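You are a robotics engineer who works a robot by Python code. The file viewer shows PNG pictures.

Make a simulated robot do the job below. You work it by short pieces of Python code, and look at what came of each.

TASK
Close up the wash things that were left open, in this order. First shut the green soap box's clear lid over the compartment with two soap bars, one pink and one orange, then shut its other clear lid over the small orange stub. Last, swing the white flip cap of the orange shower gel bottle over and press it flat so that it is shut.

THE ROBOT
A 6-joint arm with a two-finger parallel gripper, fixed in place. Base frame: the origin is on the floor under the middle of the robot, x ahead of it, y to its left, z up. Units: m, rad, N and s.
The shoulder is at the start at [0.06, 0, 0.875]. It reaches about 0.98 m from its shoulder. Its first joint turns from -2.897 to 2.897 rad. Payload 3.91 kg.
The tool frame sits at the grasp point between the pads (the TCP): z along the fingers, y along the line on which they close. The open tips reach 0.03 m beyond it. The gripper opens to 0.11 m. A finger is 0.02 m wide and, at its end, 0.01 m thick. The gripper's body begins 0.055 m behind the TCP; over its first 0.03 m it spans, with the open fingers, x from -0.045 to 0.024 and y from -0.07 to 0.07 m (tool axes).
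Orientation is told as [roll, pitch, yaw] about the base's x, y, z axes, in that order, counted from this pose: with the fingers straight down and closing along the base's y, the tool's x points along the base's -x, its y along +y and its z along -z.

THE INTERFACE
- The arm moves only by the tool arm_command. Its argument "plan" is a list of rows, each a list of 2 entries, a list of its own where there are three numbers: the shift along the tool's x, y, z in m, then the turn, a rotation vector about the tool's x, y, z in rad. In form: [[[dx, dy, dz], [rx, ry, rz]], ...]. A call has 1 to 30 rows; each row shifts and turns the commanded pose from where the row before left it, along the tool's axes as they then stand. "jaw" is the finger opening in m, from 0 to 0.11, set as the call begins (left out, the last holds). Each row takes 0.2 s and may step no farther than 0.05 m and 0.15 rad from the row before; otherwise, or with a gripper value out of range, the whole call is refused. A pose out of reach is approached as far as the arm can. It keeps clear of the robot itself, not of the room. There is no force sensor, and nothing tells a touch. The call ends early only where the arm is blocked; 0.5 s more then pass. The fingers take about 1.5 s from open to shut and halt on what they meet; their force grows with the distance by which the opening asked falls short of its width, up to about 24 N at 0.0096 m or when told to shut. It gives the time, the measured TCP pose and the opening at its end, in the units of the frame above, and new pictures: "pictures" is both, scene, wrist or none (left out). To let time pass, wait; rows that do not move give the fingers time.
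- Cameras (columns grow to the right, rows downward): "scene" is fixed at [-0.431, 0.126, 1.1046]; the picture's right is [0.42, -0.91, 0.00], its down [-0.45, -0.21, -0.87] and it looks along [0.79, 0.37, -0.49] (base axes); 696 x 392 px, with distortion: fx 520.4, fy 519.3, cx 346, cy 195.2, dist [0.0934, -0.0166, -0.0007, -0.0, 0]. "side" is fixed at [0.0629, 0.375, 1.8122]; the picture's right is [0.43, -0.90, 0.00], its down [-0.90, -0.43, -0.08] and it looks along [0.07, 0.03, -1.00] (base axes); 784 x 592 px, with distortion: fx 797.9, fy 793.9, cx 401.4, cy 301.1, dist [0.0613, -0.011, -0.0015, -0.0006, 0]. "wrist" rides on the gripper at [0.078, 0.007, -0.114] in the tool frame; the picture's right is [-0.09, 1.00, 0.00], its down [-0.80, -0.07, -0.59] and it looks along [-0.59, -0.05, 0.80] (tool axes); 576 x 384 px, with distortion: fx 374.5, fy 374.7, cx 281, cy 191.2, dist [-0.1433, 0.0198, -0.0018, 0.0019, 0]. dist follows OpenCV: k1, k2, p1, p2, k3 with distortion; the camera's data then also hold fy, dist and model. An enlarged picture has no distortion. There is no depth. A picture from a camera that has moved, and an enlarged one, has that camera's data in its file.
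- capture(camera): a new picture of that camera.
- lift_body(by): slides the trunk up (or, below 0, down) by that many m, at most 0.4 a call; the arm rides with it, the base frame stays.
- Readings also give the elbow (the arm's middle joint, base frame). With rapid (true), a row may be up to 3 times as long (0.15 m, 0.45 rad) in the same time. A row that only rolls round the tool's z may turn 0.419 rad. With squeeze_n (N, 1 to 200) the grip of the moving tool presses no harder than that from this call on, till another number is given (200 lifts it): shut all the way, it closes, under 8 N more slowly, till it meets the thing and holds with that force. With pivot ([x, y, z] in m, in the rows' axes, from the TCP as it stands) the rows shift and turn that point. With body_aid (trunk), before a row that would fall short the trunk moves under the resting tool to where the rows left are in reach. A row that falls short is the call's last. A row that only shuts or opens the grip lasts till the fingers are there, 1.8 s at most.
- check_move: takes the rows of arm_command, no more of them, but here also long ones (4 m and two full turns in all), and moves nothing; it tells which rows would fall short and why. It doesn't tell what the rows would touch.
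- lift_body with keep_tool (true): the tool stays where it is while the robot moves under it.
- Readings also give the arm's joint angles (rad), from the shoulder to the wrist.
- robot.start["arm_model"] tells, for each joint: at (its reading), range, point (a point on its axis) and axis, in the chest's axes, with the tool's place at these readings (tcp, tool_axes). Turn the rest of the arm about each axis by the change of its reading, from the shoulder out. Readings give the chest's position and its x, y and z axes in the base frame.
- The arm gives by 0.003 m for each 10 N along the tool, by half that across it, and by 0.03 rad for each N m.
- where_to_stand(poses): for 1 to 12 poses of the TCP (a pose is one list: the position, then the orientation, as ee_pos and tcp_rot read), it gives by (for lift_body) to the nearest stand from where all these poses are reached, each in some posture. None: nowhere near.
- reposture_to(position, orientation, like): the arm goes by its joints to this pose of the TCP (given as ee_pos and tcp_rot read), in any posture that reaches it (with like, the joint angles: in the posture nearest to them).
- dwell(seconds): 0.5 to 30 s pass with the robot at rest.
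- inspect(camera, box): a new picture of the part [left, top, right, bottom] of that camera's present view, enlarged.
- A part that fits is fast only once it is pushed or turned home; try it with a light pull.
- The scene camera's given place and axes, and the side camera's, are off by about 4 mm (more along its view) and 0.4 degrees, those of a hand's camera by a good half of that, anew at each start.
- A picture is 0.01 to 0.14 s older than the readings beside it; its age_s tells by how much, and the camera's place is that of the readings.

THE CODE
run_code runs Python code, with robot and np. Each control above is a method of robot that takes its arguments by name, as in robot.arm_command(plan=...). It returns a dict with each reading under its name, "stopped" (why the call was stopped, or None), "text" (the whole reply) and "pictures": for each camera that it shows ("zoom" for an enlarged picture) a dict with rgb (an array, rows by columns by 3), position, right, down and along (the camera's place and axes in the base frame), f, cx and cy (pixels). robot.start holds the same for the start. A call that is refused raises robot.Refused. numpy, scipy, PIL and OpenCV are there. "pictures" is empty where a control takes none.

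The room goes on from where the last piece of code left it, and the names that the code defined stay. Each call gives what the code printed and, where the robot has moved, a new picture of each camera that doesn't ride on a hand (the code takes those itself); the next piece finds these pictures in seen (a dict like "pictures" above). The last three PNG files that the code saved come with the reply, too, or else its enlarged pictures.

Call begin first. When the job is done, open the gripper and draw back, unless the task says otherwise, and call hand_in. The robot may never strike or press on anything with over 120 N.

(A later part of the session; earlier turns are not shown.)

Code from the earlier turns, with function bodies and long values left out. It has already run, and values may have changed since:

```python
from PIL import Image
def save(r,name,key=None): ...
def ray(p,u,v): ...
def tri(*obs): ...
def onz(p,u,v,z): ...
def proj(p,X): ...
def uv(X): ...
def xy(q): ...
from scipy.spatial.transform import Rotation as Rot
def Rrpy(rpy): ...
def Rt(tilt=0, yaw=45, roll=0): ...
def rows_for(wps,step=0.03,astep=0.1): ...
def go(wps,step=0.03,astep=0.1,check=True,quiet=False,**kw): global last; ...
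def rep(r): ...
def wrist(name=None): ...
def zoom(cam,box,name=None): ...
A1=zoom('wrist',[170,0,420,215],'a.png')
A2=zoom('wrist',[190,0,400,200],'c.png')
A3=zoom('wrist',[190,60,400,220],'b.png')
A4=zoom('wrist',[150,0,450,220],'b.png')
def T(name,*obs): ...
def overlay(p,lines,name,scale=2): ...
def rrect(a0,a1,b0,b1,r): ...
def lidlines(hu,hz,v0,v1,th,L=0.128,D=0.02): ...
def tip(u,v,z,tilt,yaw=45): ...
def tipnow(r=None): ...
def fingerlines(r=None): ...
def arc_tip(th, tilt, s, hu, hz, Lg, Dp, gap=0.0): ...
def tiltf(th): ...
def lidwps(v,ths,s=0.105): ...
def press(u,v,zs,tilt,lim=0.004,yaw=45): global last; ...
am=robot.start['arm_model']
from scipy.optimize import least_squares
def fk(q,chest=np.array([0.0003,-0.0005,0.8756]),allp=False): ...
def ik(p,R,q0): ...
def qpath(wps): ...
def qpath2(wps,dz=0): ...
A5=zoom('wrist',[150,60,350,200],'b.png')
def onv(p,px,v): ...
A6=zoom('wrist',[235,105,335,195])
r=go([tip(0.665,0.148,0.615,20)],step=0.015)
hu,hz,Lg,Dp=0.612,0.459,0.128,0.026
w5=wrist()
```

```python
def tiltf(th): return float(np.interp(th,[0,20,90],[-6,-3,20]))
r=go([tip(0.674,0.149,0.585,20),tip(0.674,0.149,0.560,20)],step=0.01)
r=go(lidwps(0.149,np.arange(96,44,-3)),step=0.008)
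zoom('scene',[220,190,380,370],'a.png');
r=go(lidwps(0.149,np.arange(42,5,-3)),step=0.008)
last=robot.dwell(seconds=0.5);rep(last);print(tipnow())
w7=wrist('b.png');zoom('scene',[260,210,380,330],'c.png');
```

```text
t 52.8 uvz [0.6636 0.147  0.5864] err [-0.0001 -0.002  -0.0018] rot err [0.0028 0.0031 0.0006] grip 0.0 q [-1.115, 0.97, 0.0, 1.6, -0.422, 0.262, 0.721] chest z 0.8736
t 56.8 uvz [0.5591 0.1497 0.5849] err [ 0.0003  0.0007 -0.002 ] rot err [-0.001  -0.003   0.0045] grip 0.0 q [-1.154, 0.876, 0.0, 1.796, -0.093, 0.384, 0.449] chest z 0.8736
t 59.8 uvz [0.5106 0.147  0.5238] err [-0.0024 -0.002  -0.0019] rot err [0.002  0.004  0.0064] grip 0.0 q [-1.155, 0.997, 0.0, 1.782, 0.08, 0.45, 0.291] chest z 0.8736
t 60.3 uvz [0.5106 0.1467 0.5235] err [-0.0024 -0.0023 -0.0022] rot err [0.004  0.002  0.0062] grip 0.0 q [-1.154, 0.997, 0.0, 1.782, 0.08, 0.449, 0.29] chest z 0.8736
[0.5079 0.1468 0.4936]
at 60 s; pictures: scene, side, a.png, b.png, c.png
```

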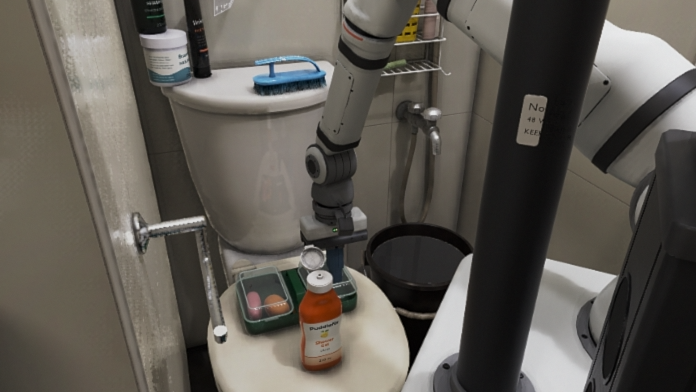

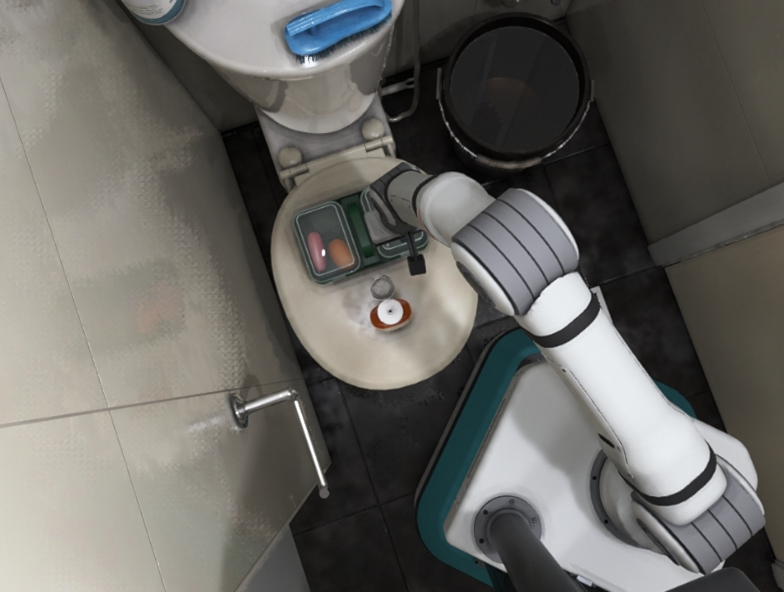

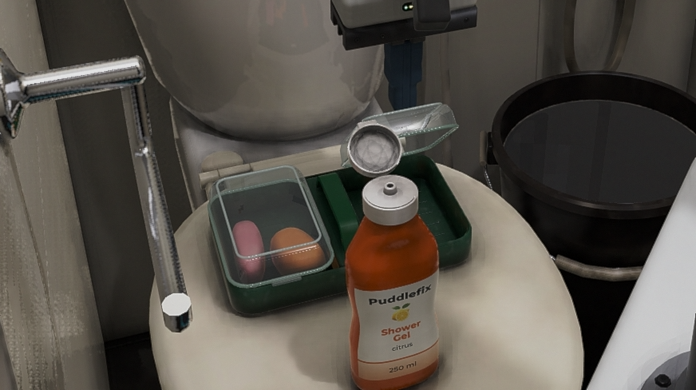

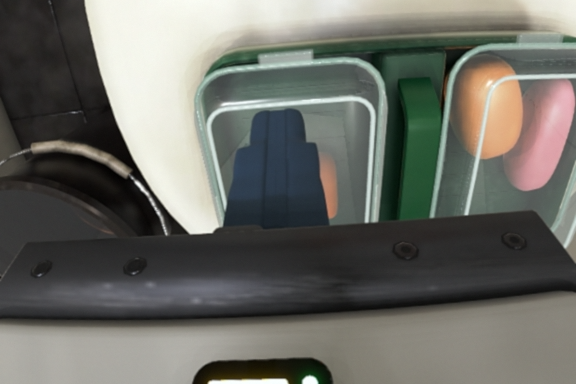

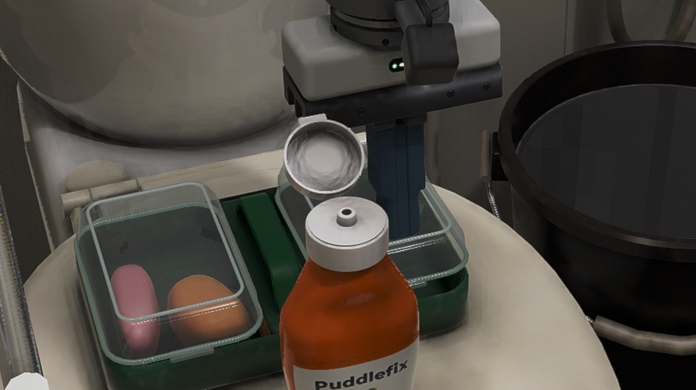

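```python
press(0.510,0.149,[0.492,0.489,0.487,0.485,0.483,0.481,0.479],-3,lim=0.0045)
w7=wrist('a.png')
r=go([tip(0.510,0.149,0.51,-3)],step=0.006)
zoom('scene',[230,250,370,345],'b.png');
```

```text
cmd 0.492 tip [0.5094 0.1471 0.4911] dz -0.0009 rot [-0.001   0.0026 -0.0003]
cmd 0.489 tip [0.5094 0.1473 0.4873] dz -0.0017 rot [-0.001   0.0026 -0.0003]
cmd 0.487 tip [0.5094 0.1483 0.485 ] dz -0.002 rot [-0.001   0.0026 -0.0003]
cmd 0.485 tip [0.5094 0.1482 0.4848] dz -0.0002 rot [-0.002   0.0006 -0.0013]
cmd 0.483 tip [0.5094 0.1482 0.4848] dz 0.0018 rot [-0.002   0.0006 -0.0013]
cmd 0.481 tip [0.5095 0.1482 0.4847] dz 0.0037 rot [-0.003  -0.0024  0.0018]
cmd 0.479 tip [0.5096 0.1483 0.4846] dz 0.0056 rot [-0.003  -0.0024  0.0018]
t 68.7 uvz [0.5104 0.1469 0.54  ] err [-0.0012 -0.0021  0.    ] rot err [ 0.      0.0016 -0.0004] grip 0.0 q [-1.162, 0.949, 0.0, 1.827, 0.047, 0.414, 0.333] chest z 0.8752
at 69 s; pictures: scene, side, a.png, b.png
```

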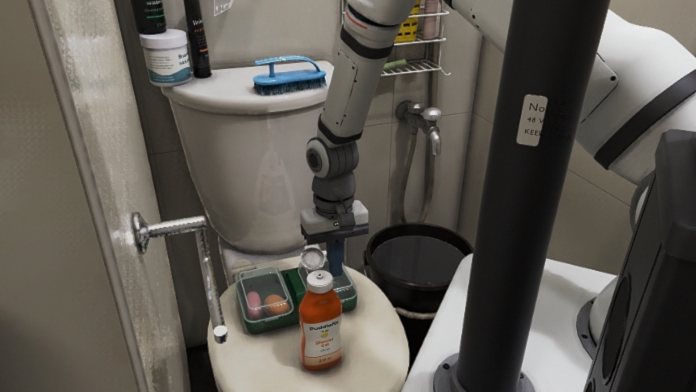

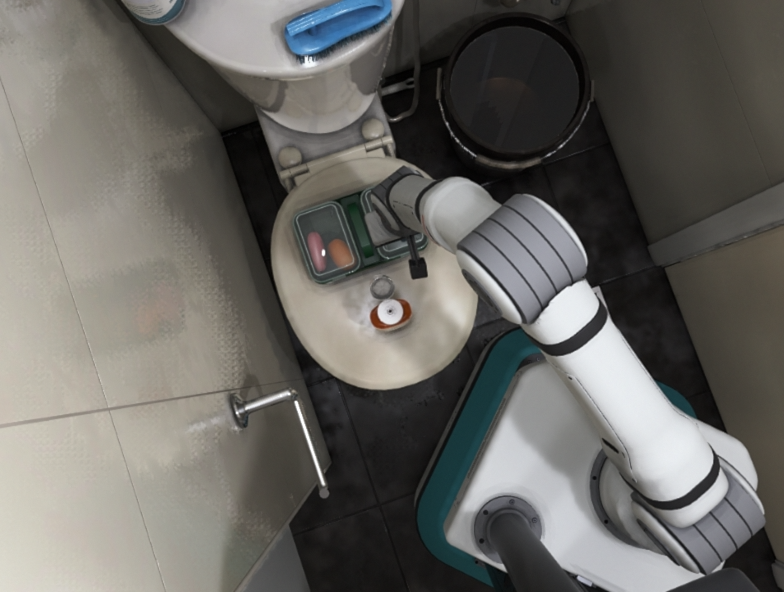

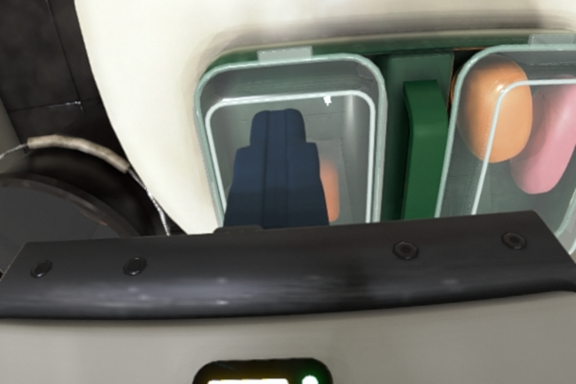

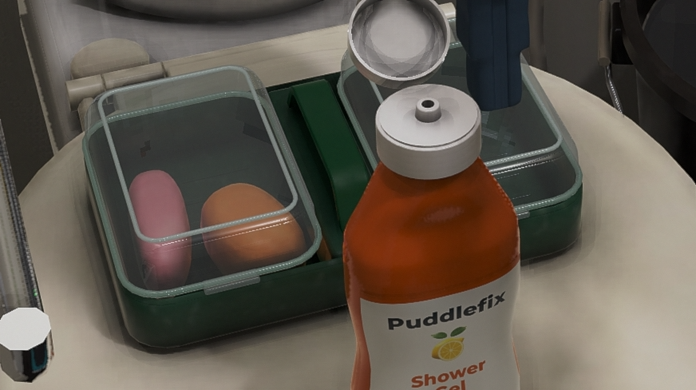

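```python
r=go([tip(0.53,0.14,0.60,-3),(xy([0.53,0.05,0.68]),Rt(10,90)),(xy([0.53,0.03,0.66]),Rt(25,130))],jaw=0.0)
r=go([(xy([0.53,0.02,0.56]),Rt(38,132))],jaw=0.11)
last=robot.dwell(seconds=0.5)
w11=wrist();A7=zoom('wrist',[150,20,370,170])
Image.fromarray(A7['rgb']).resize((1152,768),Image.BICUBIC).save('a.png')
r=go([(xy([0.48,0.04,0.66]),Rt(38,132)),(xy([0.42,0.11,0.64]),Rt(50,135))])
last=robot.dwell(seconds=0.5)
w12=wrist('b.png');A8=zoom('wrist',[200,40,400,180])
Image.fromarray(A8['rgb']).resize((1152,768),Image.BICUBIC).save('c.png')
```

```text
t 73.2 uvz [0.5323 0.0276 0.6573] err [ 0.0023 -0.0024 -0.0027] rot err [ 0.0031  0.0052 -0.0024] grip 0.0 q [-0.752, 0.693, 0.0, 1.991, 0.838, 0.611, -2.25] chest z 0.876
t 74.6 uvz [0.5296 0.0186 0.5586] err [-0.0004 -0.0014 -0.0014] rot err [-0.001   0.0048 -0.0011] grip 0.0927 q [-0.654, 0.977, 0.0, 1.899, 1.171, 0.726, -2.728] chest z 0.876
t 77.2 uvz [0.4207 0.1076 0.6392] err [ 0.0007 -0.0024 -0.0008] rot err [-0.0017 -0.      0.0018] grip 0.1094 q [-0.768, 0.77, 0.0, 2.274, 1.47, 0.876, -3.014] chest z 0.876
at 78 s; pictures: scene, side, a.png, b.png, c.png
```

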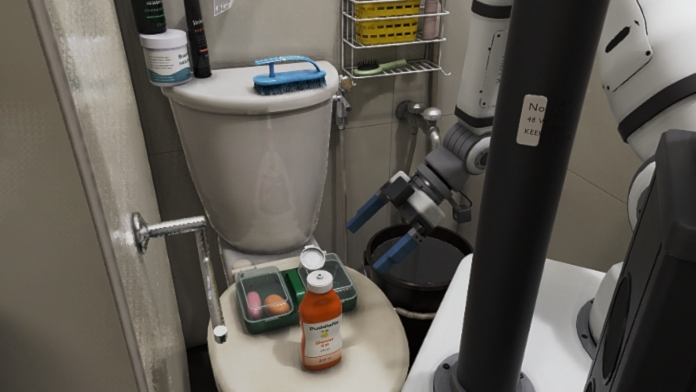

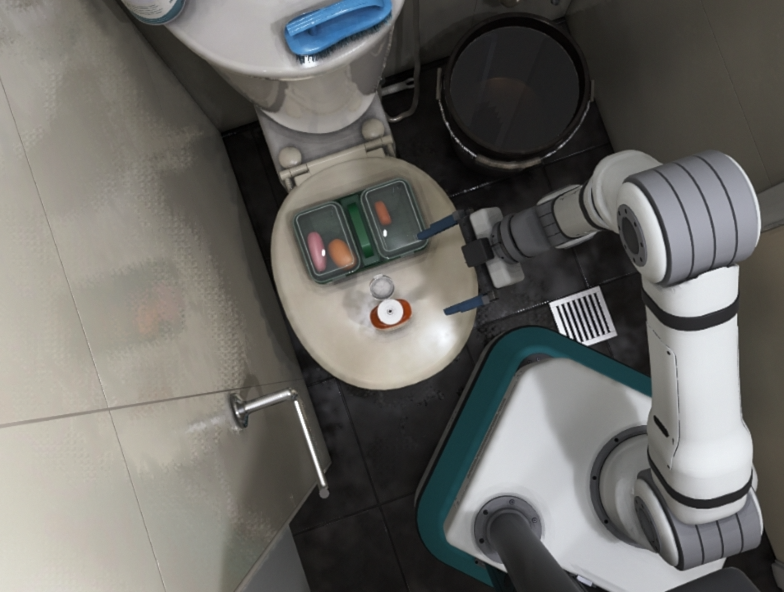

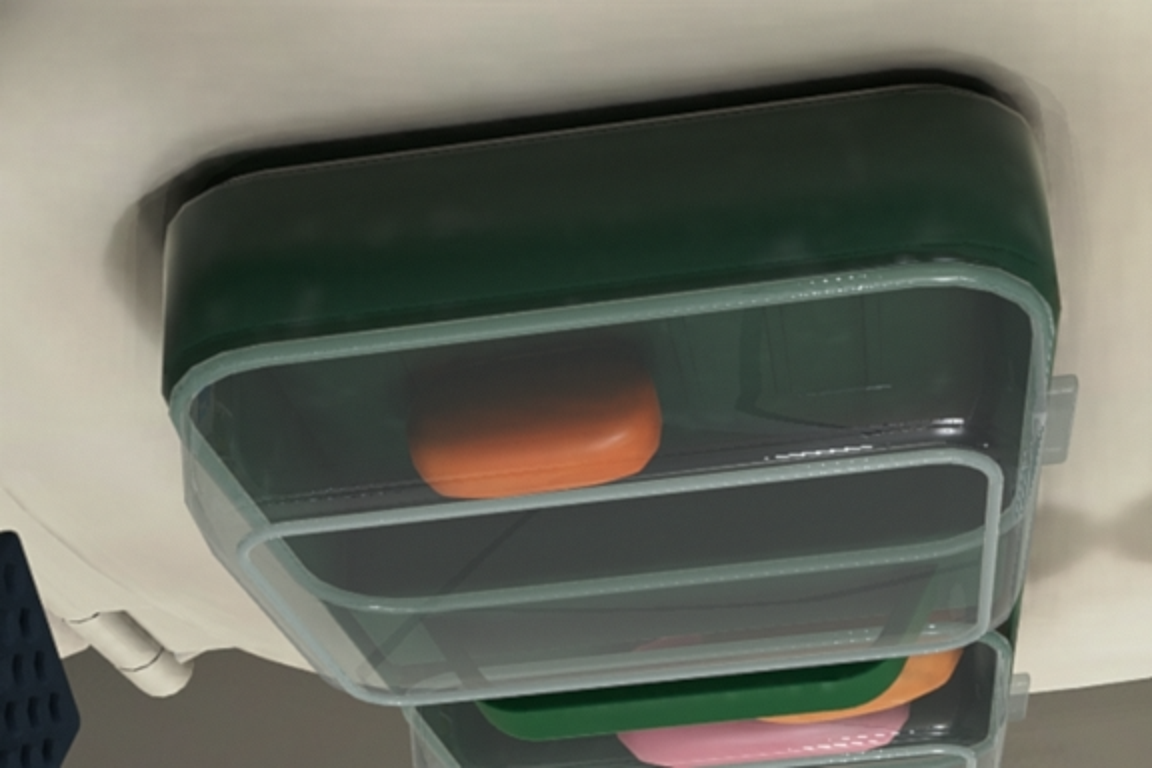

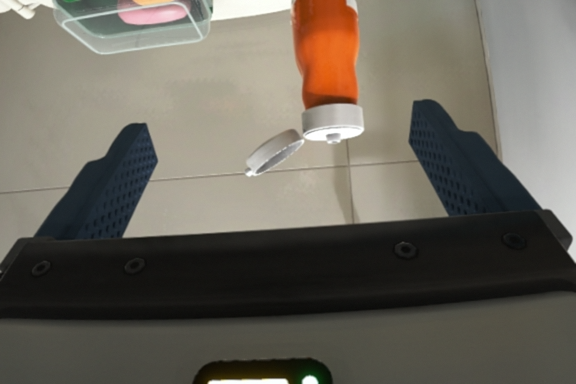

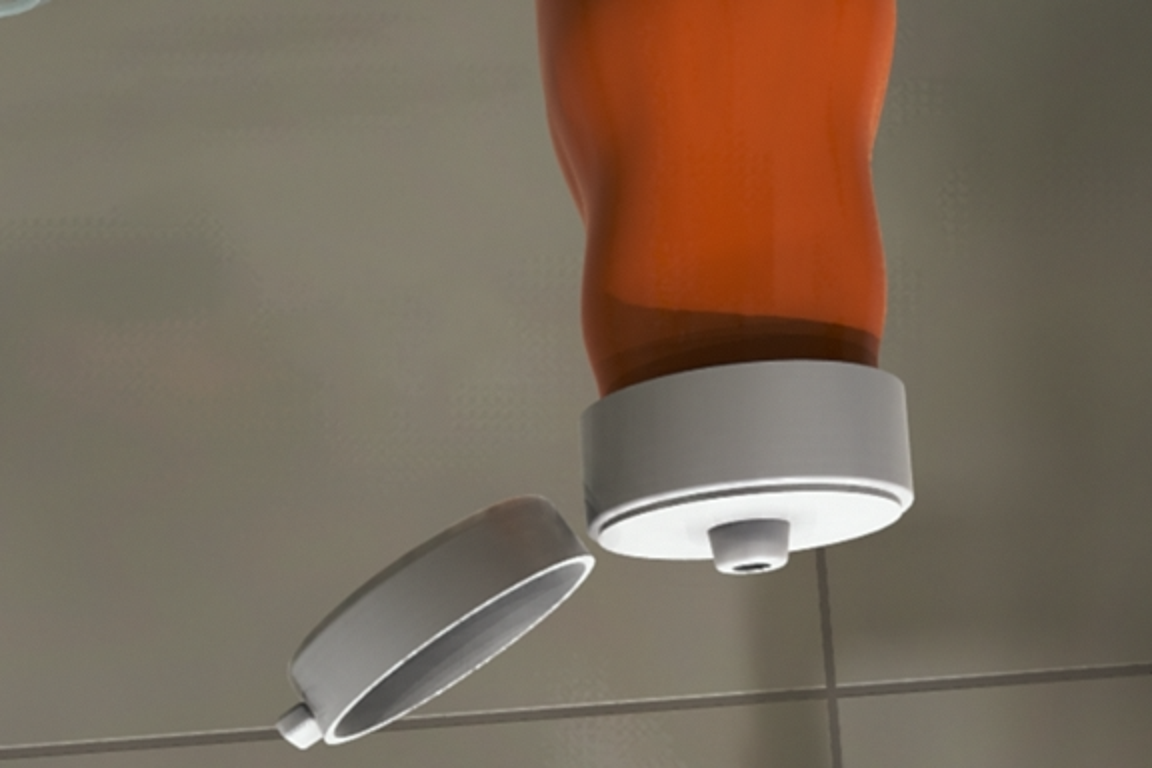

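```python
T('nozzle',(A2,270,178),(A3,372,168),(A8,376,283))
vb=0.212
for n,px in dict(nozzle=(752,567),baseTopFront=(913,495),baseTopBack=(588,533),baseBotFront=(904,381),baseBotBack=(583,411),capRimNear=(593,560),capRimFar=(328,740),capTopFar=(290,668),capTopNear=(545,497),tabA=(279,722),tabB=(305,748)).items():
    print(n,onv(A8,((px[0]+.5)/2-.5,(px[1]+.5)/2-.5),vb))
for n,px in dict(nozzle=(372,168),baseTopFront=(438,140),baseTopBack=(305,152),capRimNear=(305,158),capRimFar=(194,240)).items():
    print(n,onv(A3,px,vb))
# fingertips in the wrist picture, for the camera's own offset
p=w12;R=Rrpy(last['tcp_rot']);P=np.array(last['ee_pos']);g=last['grip_width']/2
print(proj(p,[P+R@np.array(q) for q in [(0.01,-g,0.03),(-0.01,-g,0.03),(0.01,g,0.03),(-0.01,g,0.03)]]))
im=Image.fromarray(p['rgb']);a=im.crop((110,100,180,180)).resize((560,640),Image.BICUBIC);b=im.crop((395,85,465,165)).resize((560,640),Image.BICUBIC)
c=Image.new('RGB',(1120,640));c.paste(a,(0,0));c.paste(b,(560,0));c.save('a.png')
```

```text
nozzle [0.3892 0.2117 0.6071] [0.002, 0.0013, 0.001]
nozzle [0.3902 0.212  0.6069]
baseTopFront [0.37   0.212  0.5996]
baseTopBack [0.4098 0.212  0.6011]
baseBotFront [0.3699 0.212  0.5854]
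baseBotBack [0.4093 0.212  0.5858]
capRimNear [0.4095 0.212  0.6045]
capRimFar [0.4435 0.212  0.6242]
capTopFar [0.4477 0.212  0.6149]
capTopNear [0.4148 0.212  0.5962]
tabA [0.4495 0.212  0.6215]
tabB [0.4464 0.212  0.625 ]
nozzle [0.39   0.212  0.6081]
baseTopFront [0.3699 0.212  0.6005]
baseTopBack [0.4093 0.212  0.6011]
capRimNear [0.4094 0.212  0.6031]
capRimFar [0.4432 0.212  0.6271]
[[152.9606 129.3919]
 [164.8885 167.9004]
 [408.8328 108.462 ]
 [404.3146 149.7211]]
at 78 s; pictures: a.png
```

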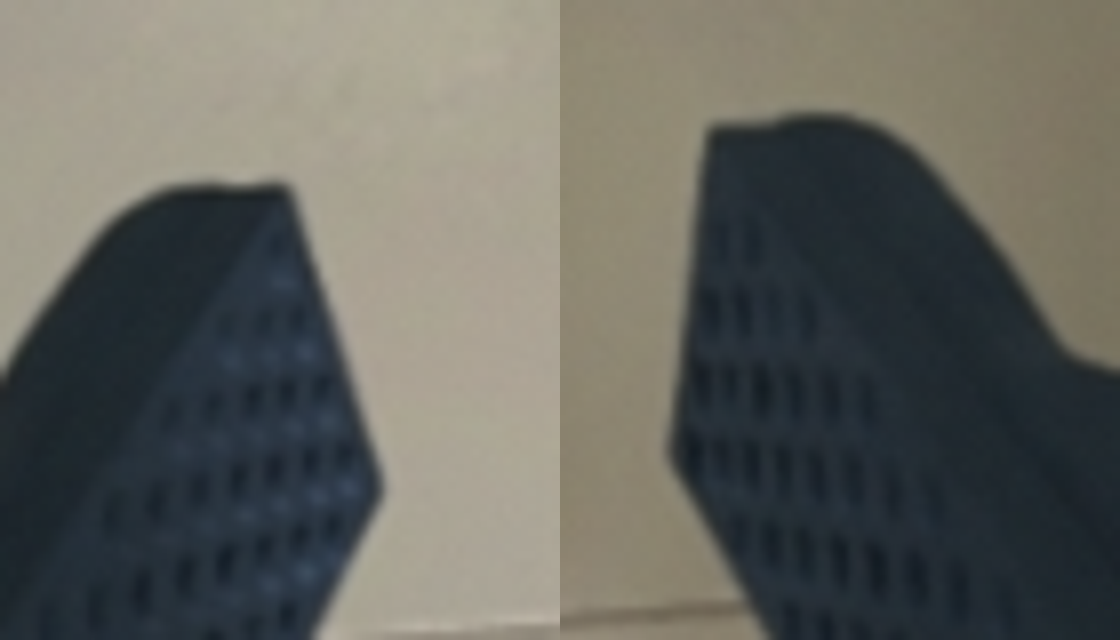

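```python
cr=np.array([-0.0879,0.9961,0.0007]);
p0=robot.start['pictures']['wrist'];Rs=np.array(am['tool_axes']).T
Ct=Rs.T@np.stack([p0['right'],p0['down'],p0['along']],1)   # camera axes in the tool frame
print(Ct.T)
def toolcam(off):
    d=dict(p0);d.update(position=np.array([0.078,0.007,-0.114])+off,right=Ct[:,0],down=Ct[:,1],along=Ct[:,2]);return d
g=0.055
pts=np.array([(0.01,-g,0.03),(-0.01,-g,0.03),(0.01,g,0.03),(-0.01,g,0.03)])
obs=np.array([(145.8,122.8),(157.5,160.8),(413,100.5),(408.1,141.8)])
print(proj(toolcam(np.zeros(3)),pts))
s=least_squares(lambda o:(proj(toolcam(o),pts)-obs).ravel(),np.zeros(3));print('offset tool',s.x,'in cam axes',Ct.T@s.x,s.fun)
offc=Ct.T@s.x
def cor(p,o=None):
    o=offc if o is None else o
    d=dict(p);d['position']=p['position']+o[0]*p['right']+o[1]*p['down']+o[2]*p['along'];return d
for k in (0,0.5,1):
    o=offc*k;print(k)
    T('nozzle',(cor(A2,o),270,178),(cor(A3,o),372,168),(cor(A8,o),376,283))
    T('tab',(cor(A1,o),265,51),(cor(A2,o),282,334),(cor(A3,o),181,244),(cor(A8,o),149,371))
    T('stub',(cor(A1,o),216,174),(cor(A2,o),222,334),(cor(A4,o),316,143))
```

```text
[[-0.0885  0.9961  0.0008]
 [-0.8016 -0.0707 -0.5936]
 [-0.5913 -0.0533  0.8047]]
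[[153.2516 129.9543]
 [165.1026 168.3915]
 [409.8042 109.0589]
 [405.2564 150.2319]]
offset tool [-0.006   0.0005  0.004 ] in cam axes [0.0011 0.0024 0.0068] [-0.2855 -1.1631  0.7205  1.2655 -0.2229 -1.0634 -0.1638  1.1031]
0
nozzle [0.3892 0.2117 0.6071] [0.002, 0.0013, 0.001]
tab [0.4454 0.2116 0.6256] [0.0026, 0.001, 0.003, 0.0021]
stub [0.5672 0.1636 0.4391] [0.0019, 0.0006, 0.0023]
0.5
nozzle [0.3897 0.2119 0.609 ] [0.0011, 0.0011, 0.0007]
tab [0.4457 0.212  0.6272] [0.0008, 0.0009, 0.0024, 0.0017]
stub [0.5676 0.1644 0.4417] [0.0012, 0.0009, 0.0019]
1
nozzle [0.3902 0.2121 0.611 ] [0.0003, 0.0009, 0.0008]
tab [0.446  0.2124 0.6289] [0.0012, 0.0007, 0.0022, 0.0019]
stub [0.568  0.1651 0.4442] [0.0009, 0.0013, 0.0015]
at 78 s; pictures: none, as the robot has not moved
```

```python
r=go([(xy([0.46,0.07,0.70]),Rt(25,125)),(xy([0.50,0.12,0.73]),Rt(0,70))])
r=go([tip(0.51,0.212,0.67,-15),tip(0.49,0.212,0.62,-45),tip(0.475,0.212,0.595,-45)],jaw=0.0)
last=robot.dwell(seconds=0.5);rep(last);print(tipnow())
Hu,Hz,Lc,Dc=0.410,0.604,0.040,0.0105
def caplines(th,Hu=None,Hz=None,vb=0.212):
    Hu=Hu or globals()['Hu'];Hz=Hz or globals()['Hz']
    t=np.radians(th);e=np.array([-np.cos(t),0,np.sin(t)]);n=np.array([np.sin(t),0,np.cos(t)]);H=np.array([Hu,vb,Hz]);out=[]
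    A=np.linspace(0,2*np.pi,41)
    for d,c in((0,(255,0,0)),(Dc,(0,0,255))):
        out.append(([H+(0.02+0.02*np.cos(a))*e+d*n+np.array([0,0.02*np.sin(a),0]) for a in A],c))
    out.append(([H+np.array([-0.02+0.02*np.cos(a),0.02*np.sin(a),0]) for a in A],(255,255,0)))
    return out
C1=zoom('wrist',[180,0,380,160])
overlay(cor(C1),caplines(150)+fingerlines(),'a.png')
zoom('scene',[260,200,380,320],'b.png');
```

```text
t 81.2 uvz [0.5011 0.1197 0.7283] err [ 0.0011 -0.0003 -0.0017] rot err [ 0.001   0.0027 -0.0017] grip 0.1094 q [-1.124, 0.517, 0.0, 1.97, 0.002, 0.656, -0.098] chest z 0.876
t 84.4 uvz [0.4958 0.2106 0.6136] err [-0.0005 -0.0014 -0.0026] rot err [0.0049 0.0036 0.0016] grip 0.0 q [-1.183, 1.129, 0.0, 1.295, 0.283, 1.468, 0.255] chest z 0.876
t 84.9 uvz [0.4959 0.2106 0.6138] err [-0.0003 -0.0014 -0.0024] rot err [0.0049 0.0036 0.0016] grip 0.0 q [-1.183, 1.129, 0.0, 1.297, 0.283, 1.468, 0.255] chest z 0.876
[0.4746 0.2107 0.5927]
at 85 s; pictures: scene, side, a.png, b.png
```

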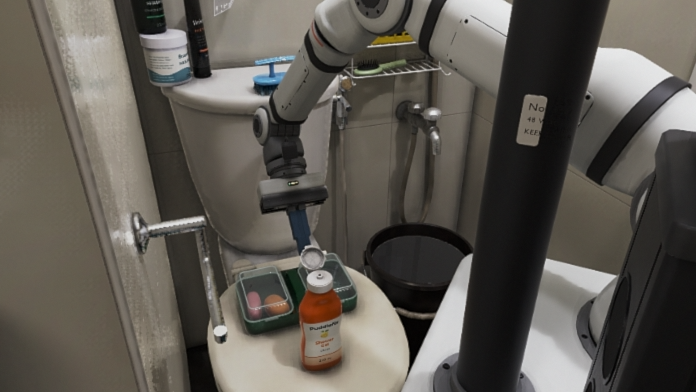

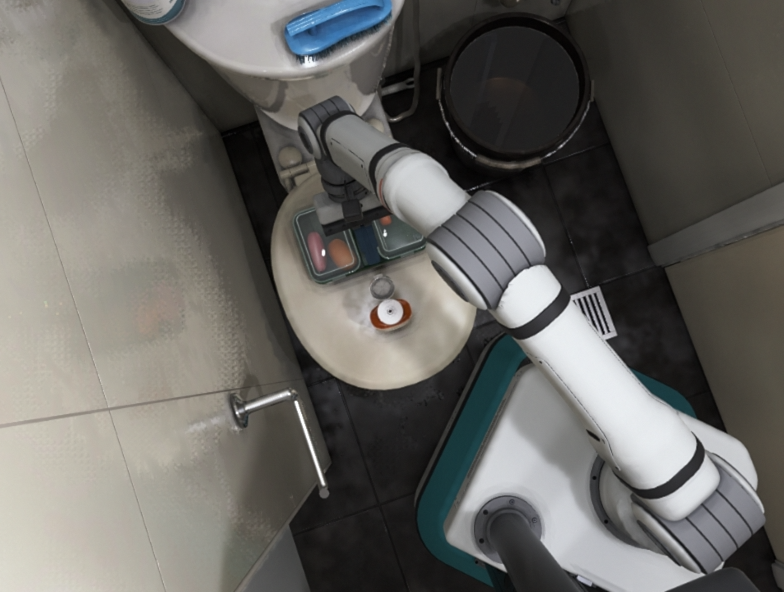

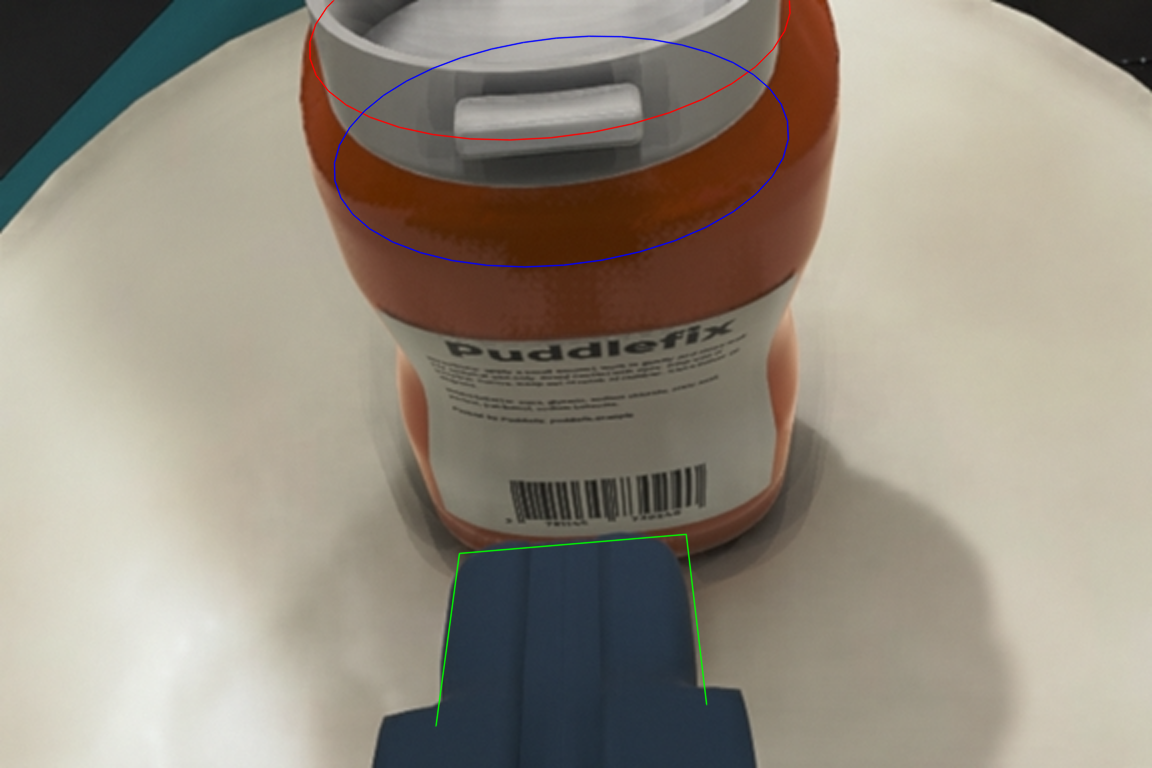

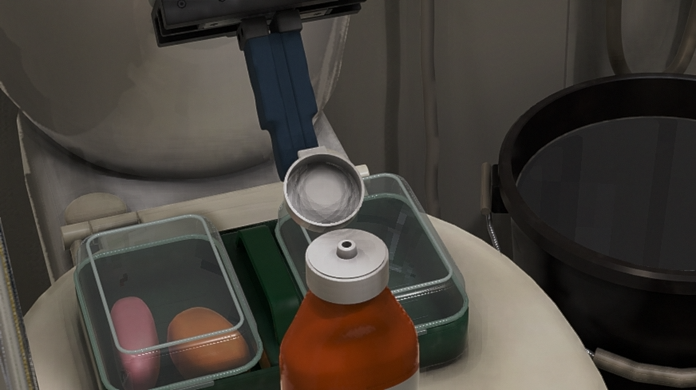

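```python
def h2(x,y): return ((x+.5)/2-.5,(y+.5)/2-.5)
feat={'nozzle':[(A2,270,178),(A3,372,168),(A8,*h2(752,567))],
'rimfar':[(A1,264,38),(A2,281,320),(A3,196,241),(A8,*h2(330,738)),(C1,*h2(545,68))],
'tabend':[(A1,265,49),(A2,282,332),(A3,176,234),(A8,*h2(290,735)),(C1,*h2(548,120))],
'stub':[(A1,216,174),(A2,222,334),(A4,316,143)]}
def cor2(p,x):
    d=cor(p,x[:3]);M=np.stack([p['right'],p['down'],p['along']],1)@Rot.from_rotvec(x[3:6]).as_matrix()
    d.update(right=M[:,0],down=M[:,1],along=M[:,2]);return d
X0=[tri(*o)[0] for o in feat.values()]
def res(x):
    r=[x[:2]/0.0025,x[2:3]/0.005,x[3:6]/0.0045,x[6:7]/0.002]
    for i,o in enumerate(feat.values()):
        X=x[7+3*i:10+3*i]
        for p,a,b in o:
            q=cor2(p,x);oo,d=ray(q,a,b);e=(X-oo)-d*((X-oo)@d);r.append(e/0.0012)
    r.append(((proj(cor2(toolcam(np.zeros(3)),x),pts+np.array([0,0,x[6]]))-obs)/1.5).ravel())
    return np.concatenate(r)
s=least_squares(res,np.r_[np.zeros(7),np.ravel(X0)],x_scale=0.001)
xc=s.x[:6];print('cam',s.x[:7],'cost',s.cost)
for i,k in enumerate(feat): print(k,uv(s.x[7+3*i:10+3*i]))
for n,px in dict(nozzle=(752,567),baseTopFront=(913,495),baseTopBack=(588,533),capRimNear=(593,560),capRimFar=(328,740),capTopFar=(290,668),capTopNear=(545,497),tabA=(279,722),tabB=(305,748)).items():
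    print(n,onv(cor2(A8,xc),h2(*px),0.212))
overlay(cor2(C1,xc),caplines(148,0.409,0.607)+fingerlines(),'a.png')
overlay(cor2(A8,xc),caplines(148,0.409,0.607),'b.png')
overlay(cor2(A2,xc),caplines(148,0.409,0.607),'c.png')
```

```text
cam [ 0.0007  0.0029  0.0055 -0.0006  0.0027  0.0009 -0.0009] cost 8.973391819201987
nozzle [0.3899 0.2123 0.6115]
rimfar [0.4415 0.2126 0.6286]
tabend [0.4464 0.2124 0.6277]
stub [0.5679 0.1659 0.4448]
nozzle [0.3899 0.212  0.6107]
baseTopFront [0.3702 0.212  0.6036]
baseTopBack [0.4091 0.212  0.6051]
capRimNear [0.4087 0.212  0.6084]
capRimFar [0.442  0.212  0.6276]
capTopFar [0.446  0.212  0.6186]
capTopNear [0.4139 0.212  0.6003]
tabA [0.4478 0.212  0.625 ]
tabB [0.4448 0.212  0.6284]
at 85 s; pictures: a.png, b.png, c.png
```

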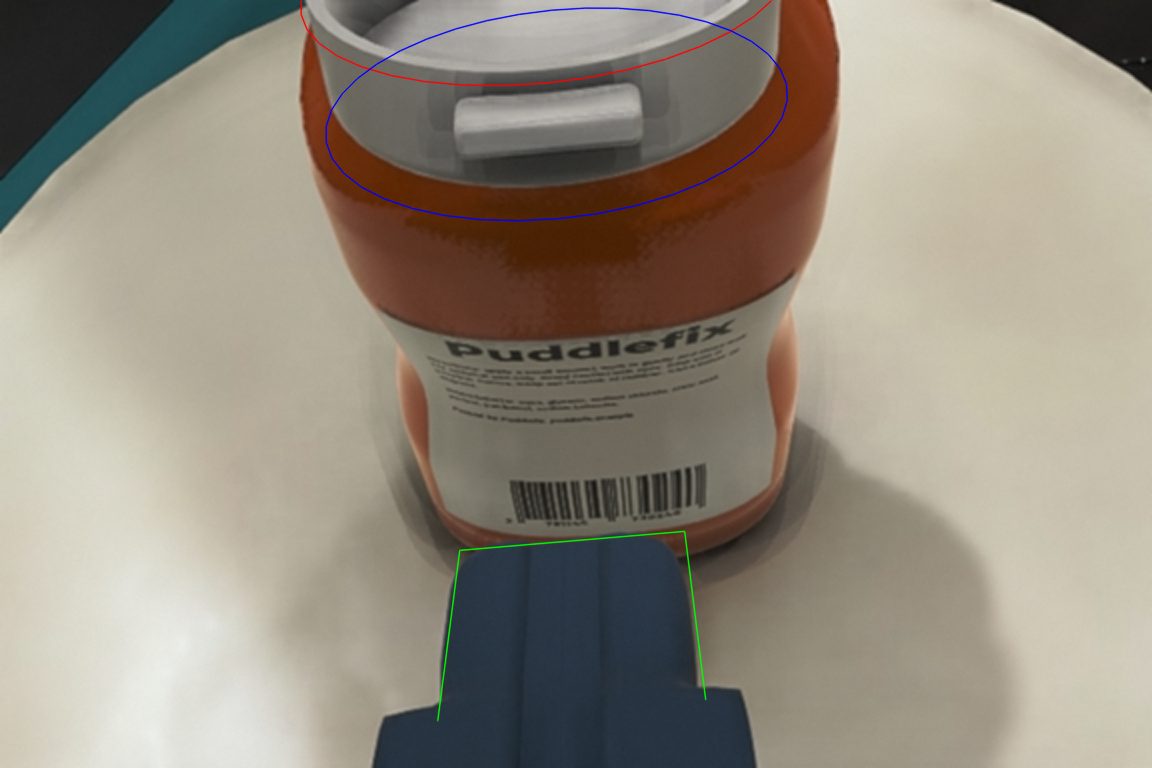

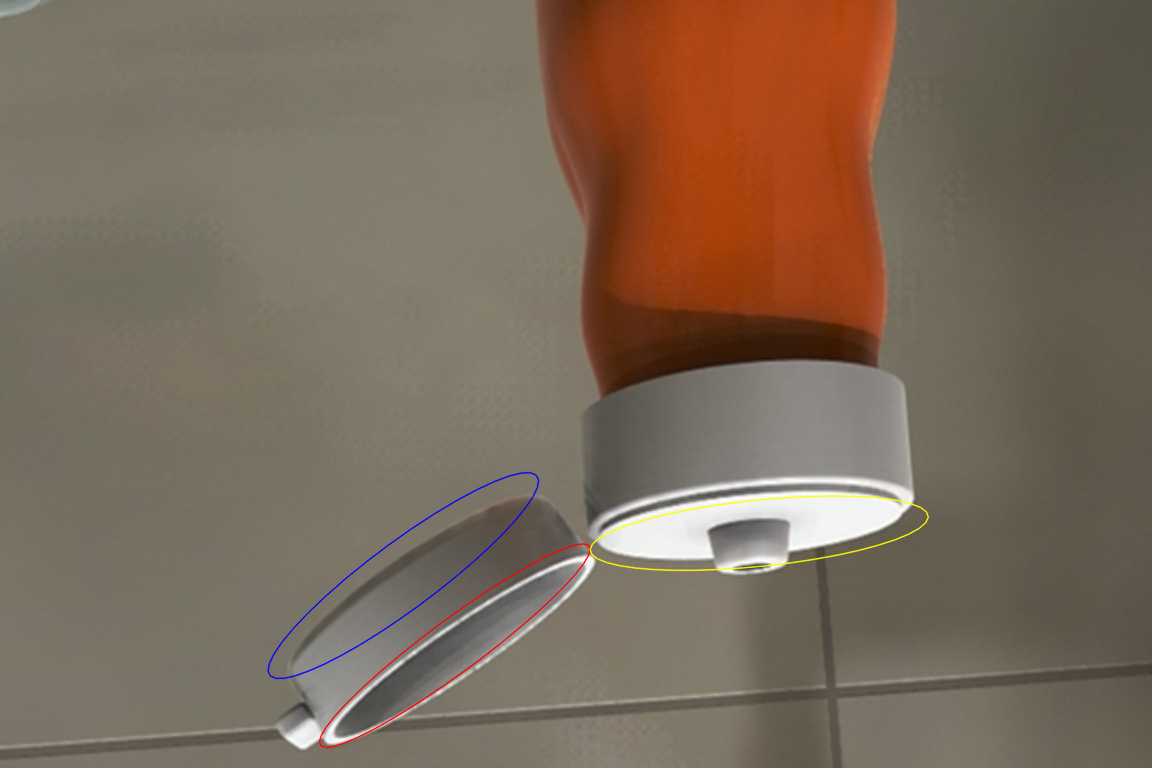

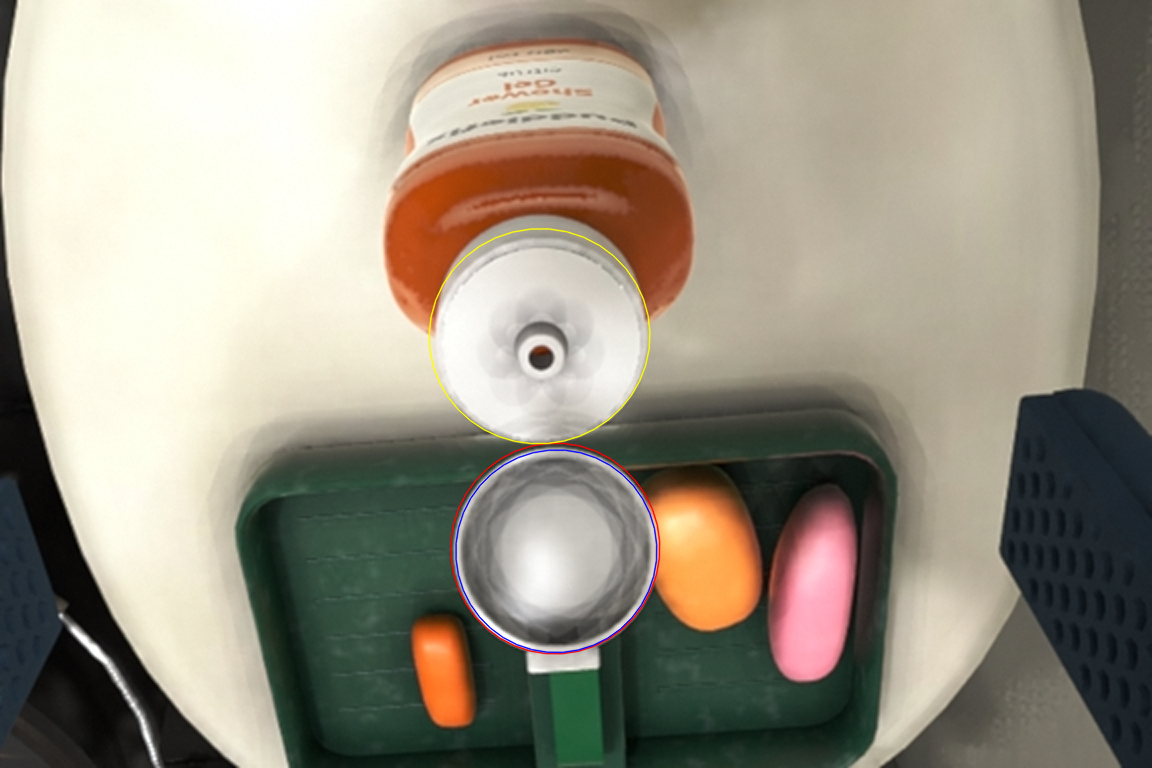

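```python
Hu,Hz,Lc,Dc=0.409,0.6065,0.039,0.0105
def cap_tip(th,tilt,s=0.028,gap=0.0):
    t=np.radians(th);e=np.array([-np.cos(t),np.sin(t)]);n=np.array([np.sin(t),np.cos(t)])
    a=np.radians(tilt);zt=np.array([np.sin(a),-np.cos(a)]);xt=np.array([-np.cos(a),-np.sin(a)])
    pts=np.array([-l*zt for l in np.linspace(0,0.06,241)]+[-l*xt for l in np.linspace(0,0.02,81)])
    for d in np.arange(0.05,0,-0.0001):
        P=pts+s*e+d*n
        if (((P@e<Lc)&(P@n<Dc))|((P@e<0.044)&(P@n<0.006))).any(): break
    F=s*e+(d+gap)*n-0.01*xt
    return Hu+F[0],Hz+F[1]
def ctilt(th): return float(np.interp(th,[0,15,45,110,150],[0,-3,-15,-45,-45]))
def capwps(ths,gap=0.0,vb=0.2125):
    W=[]
    for th in ths:
        u,z=cap_tip(th,ctilt(th),gap=gap);W.append(tip(u,vb,z,ctilt(th)))
    return W
for th in range(150,-1,-15): print(th,round(ctilt(th),1),np.round(cap_tip(th,ctilt(th)),4))
ref=zoom('scene',[260,230,380,380])
r=go(capwps([150],gap=0.006),step=0.005)
r=go(capwps([150],gap=0.003)+capwps(np.arange(150,114,-2.5)),step=0.003)
last=robot.dwell(seconds=0.5);rep(last);print(tipnow())
wrist('a.png')
def sidebyside(ps,name,crop=None):
    ims=[p['rgb'] if crop is None else p['rgb'][:,crop[0]:crop[1]] for p in ps]
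    Image.fromarray(np.hstack(ims)).save(name)
now=zoom('scene',[260,230,380,380]);sidebyside([ref,now],'b.png',(180,520))
```

```text
150 -45.0 [0.447  0.6018]
135 -45.0 [0.4433 0.6118]
120 -45.0 [0.4392 0.6184]
105 -42.7 [0.4337 0.624 ]
90 -35.8 [0.4276 0.6287]
75 -28.8 [0.4207 0.6314]
60 -21.9 [0.4134 0.6323]
45 -15.0 [0.4063 0.6311]
30 -9.0 [0.3999 0.628 ]
15 -3.0 [0.3947 0.6234]
0 0.0 [0.391 0.617]
t 86.5 uvz [0.4716 0.2099 0.6163] err [ 0.0003 -0.0026 -0.0015] rot err [0.0071 0.0006 0.0005] grip 0.0 q [-1.199, 1.079, 0.0, 1.403, 0.297, 1.41, 0.248] chest z 0.876
t 90.1 uvz [0.4595 0.2121 0.6417] err [ 0.0008 -0.0004  0.0001] rot err [0.0057 0.0006 0.0019] grip 0.0 q [-1.21, 1.014, 0.0, 1.466, 0.302, 1.41, 0.255] chest z 0.876
t 90.6 uvz [0.4595 0.2122 0.6418] err [ 0.0009 -0.0003  0.0002] rot err [0.0057 0.0006 0.0019] grip 0.0 q [-1.21, 1.014, 0.0, 1.466, 0.302, 1.41, 0.255] chest z 0.876
[0.4383 0.2123 0.6206]
at 91 s; pictures: scene, side, a.png, b.png
```

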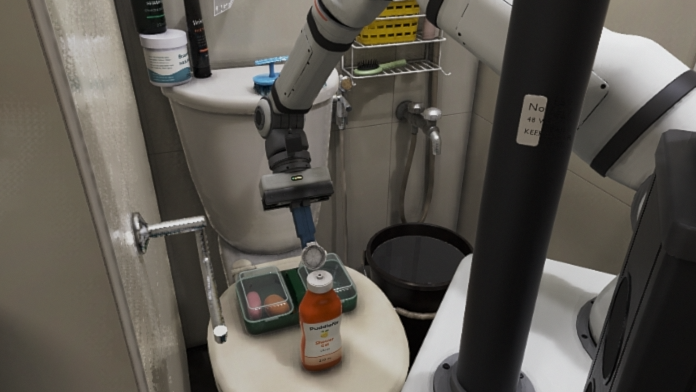

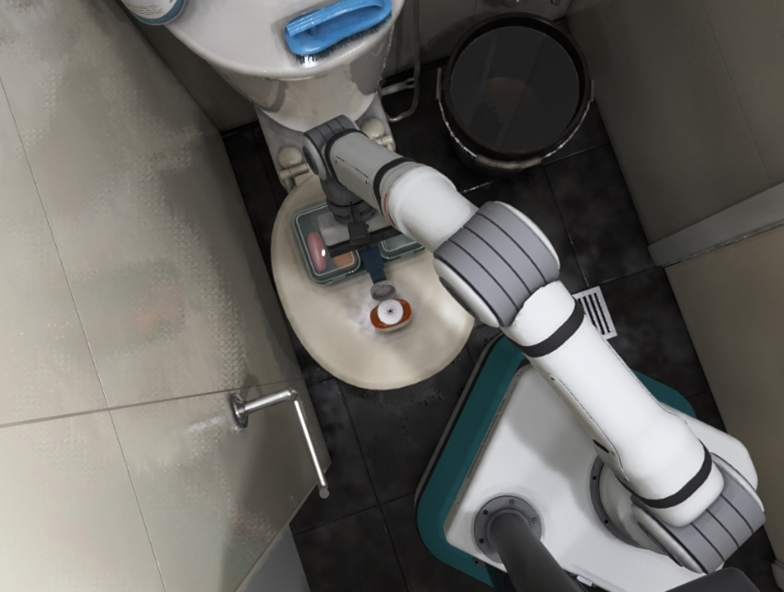

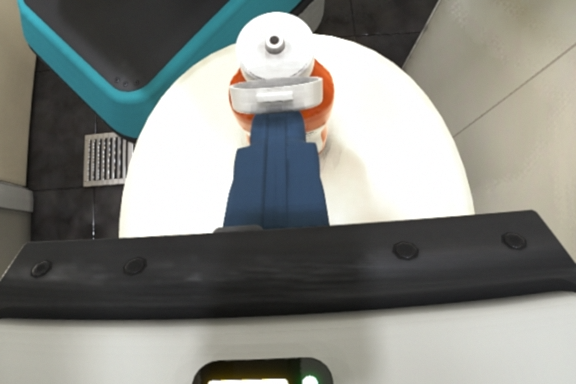

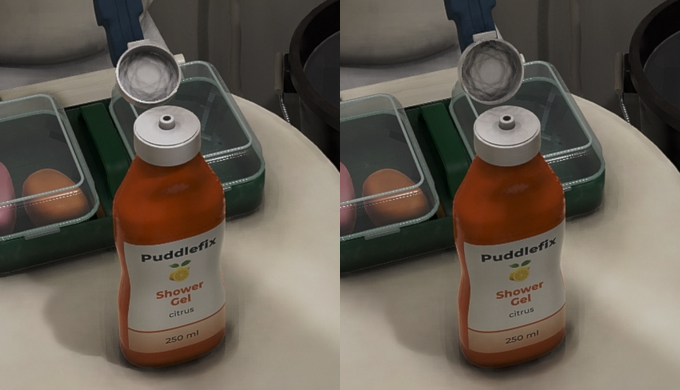

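```python
r=go(capwps(np.arange(112.5,84,-2.5)),step=0.003)
mid=zoom('scene',[260,230,380,380])
r=go(capwps(np.arange(82.5,59,-2.5)),step=0.003)
last=robot.dwell(seconds=0.5);rep(last);print(tipnow())
C2=zoom('wrist',[180,0,380,160]);overlay(cor2(C2,xc),caplines(60)+fingerlines(),'a.png')
now=zoom('scene',[260,230,380,380]);sidebyside([ref,mid,now],'b.png',(180,520))
```

```text
t 93.5 uvz [0.442  0.2116 0.6562] err [ 0.0001 -0.0009  0.0014] rot err [ 0.0017  0.007  -0.0005] grip 0.0 q [-1.244, 0.864, 0.0, 1.663, 0.272, 1.169, 0.279] chest z 0.876
t 95.9 uvz [0.4255 0.2104 0.6592] err [ 0.001  -0.0021 -0.0009] rot err [ 0.0009  0.0044 -0.0008] grip 0.0 q [-1.29, 0.742, 0.0, 1.847, 0.23, 0.909, 0.328] chest z 0.876
t 96.4 uvz [0.4255 0.2103 0.6594] err [ 0.001  -0.0022 -0.0007] rot err [ 0.0009  0.0044 -0.0008] grip 0.0 q [-1.288, 0.742, 0.0, 1.847, 0.23, 0.909, 0.328] chest z 0.876
[0.4142 0.2103 0.6316]
at 96 s; pictures: scene, side, a.png, b.png
```

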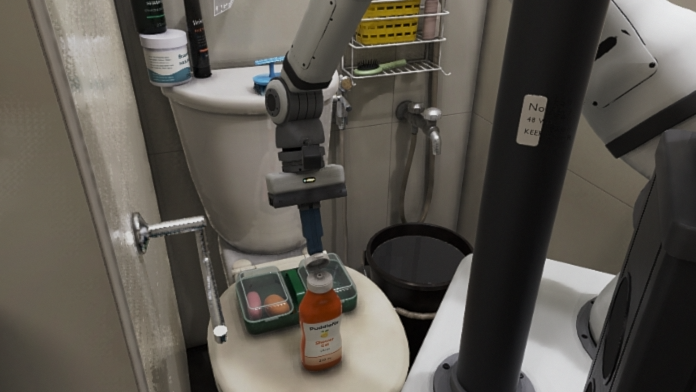

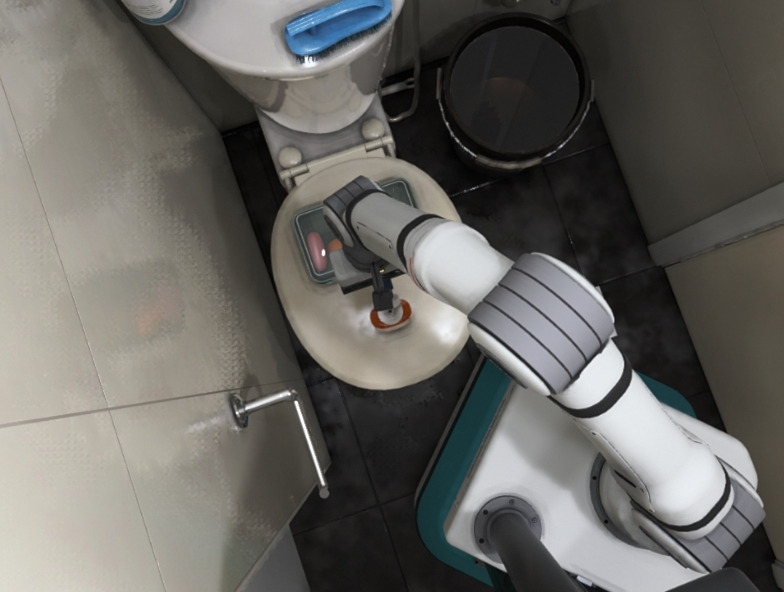

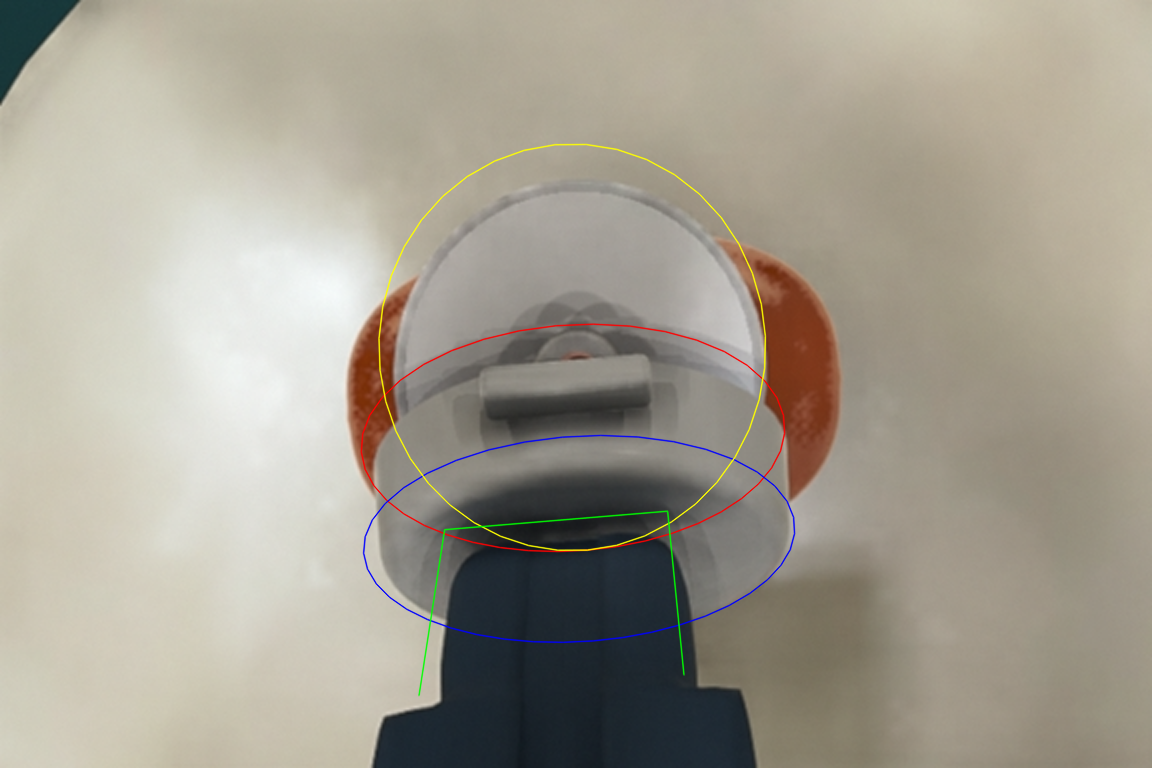

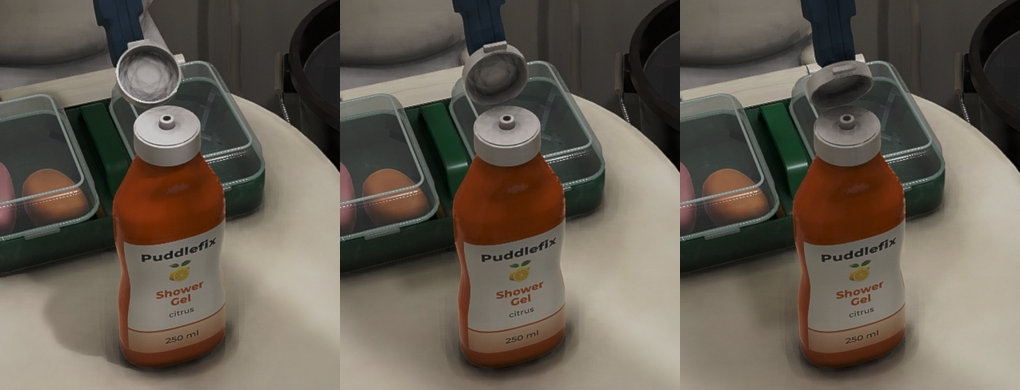

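```python
r=go(capwps(np.arange(57.5,19,-2.5),vb=0.213),step=0.003)
last=robot.dwell(seconds=0.5);rep(last);print(tipnow())
C2=zoom('wrist',[180,20,380,180],'a.png')
now=zoom('scene',[260,230,380,380]);sidebyside([ref,now],'b.png',(180,520))
ref2=zoom('scene',[285,245,355,310],'c.png')
```

```text
t 100.0 uvz [0.3979 0.2123 0.6536] err [-0.001  -0.0007 -0.0014] rot err [0.005  0.0057 0.0012] grip 0.0 q [-1.379, 0.621, 0.0, 2.089, 0.115, 0.508, 0.489] chest z 0.876
t 100.5 uvz [0.3978 0.2124 0.6535] err [-0.001  -0.0006 -0.0015] rot err [0.005  0.0057 0.0012] grip 0.0 q [-1.379, 0.621, 0.0, 2.089, 0.115, 0.508, 0.489] chest z 0.876
[0.395  0.2126 0.6236]
at 100 s; pictures: scene, side, a.png, b.png, c.png
```

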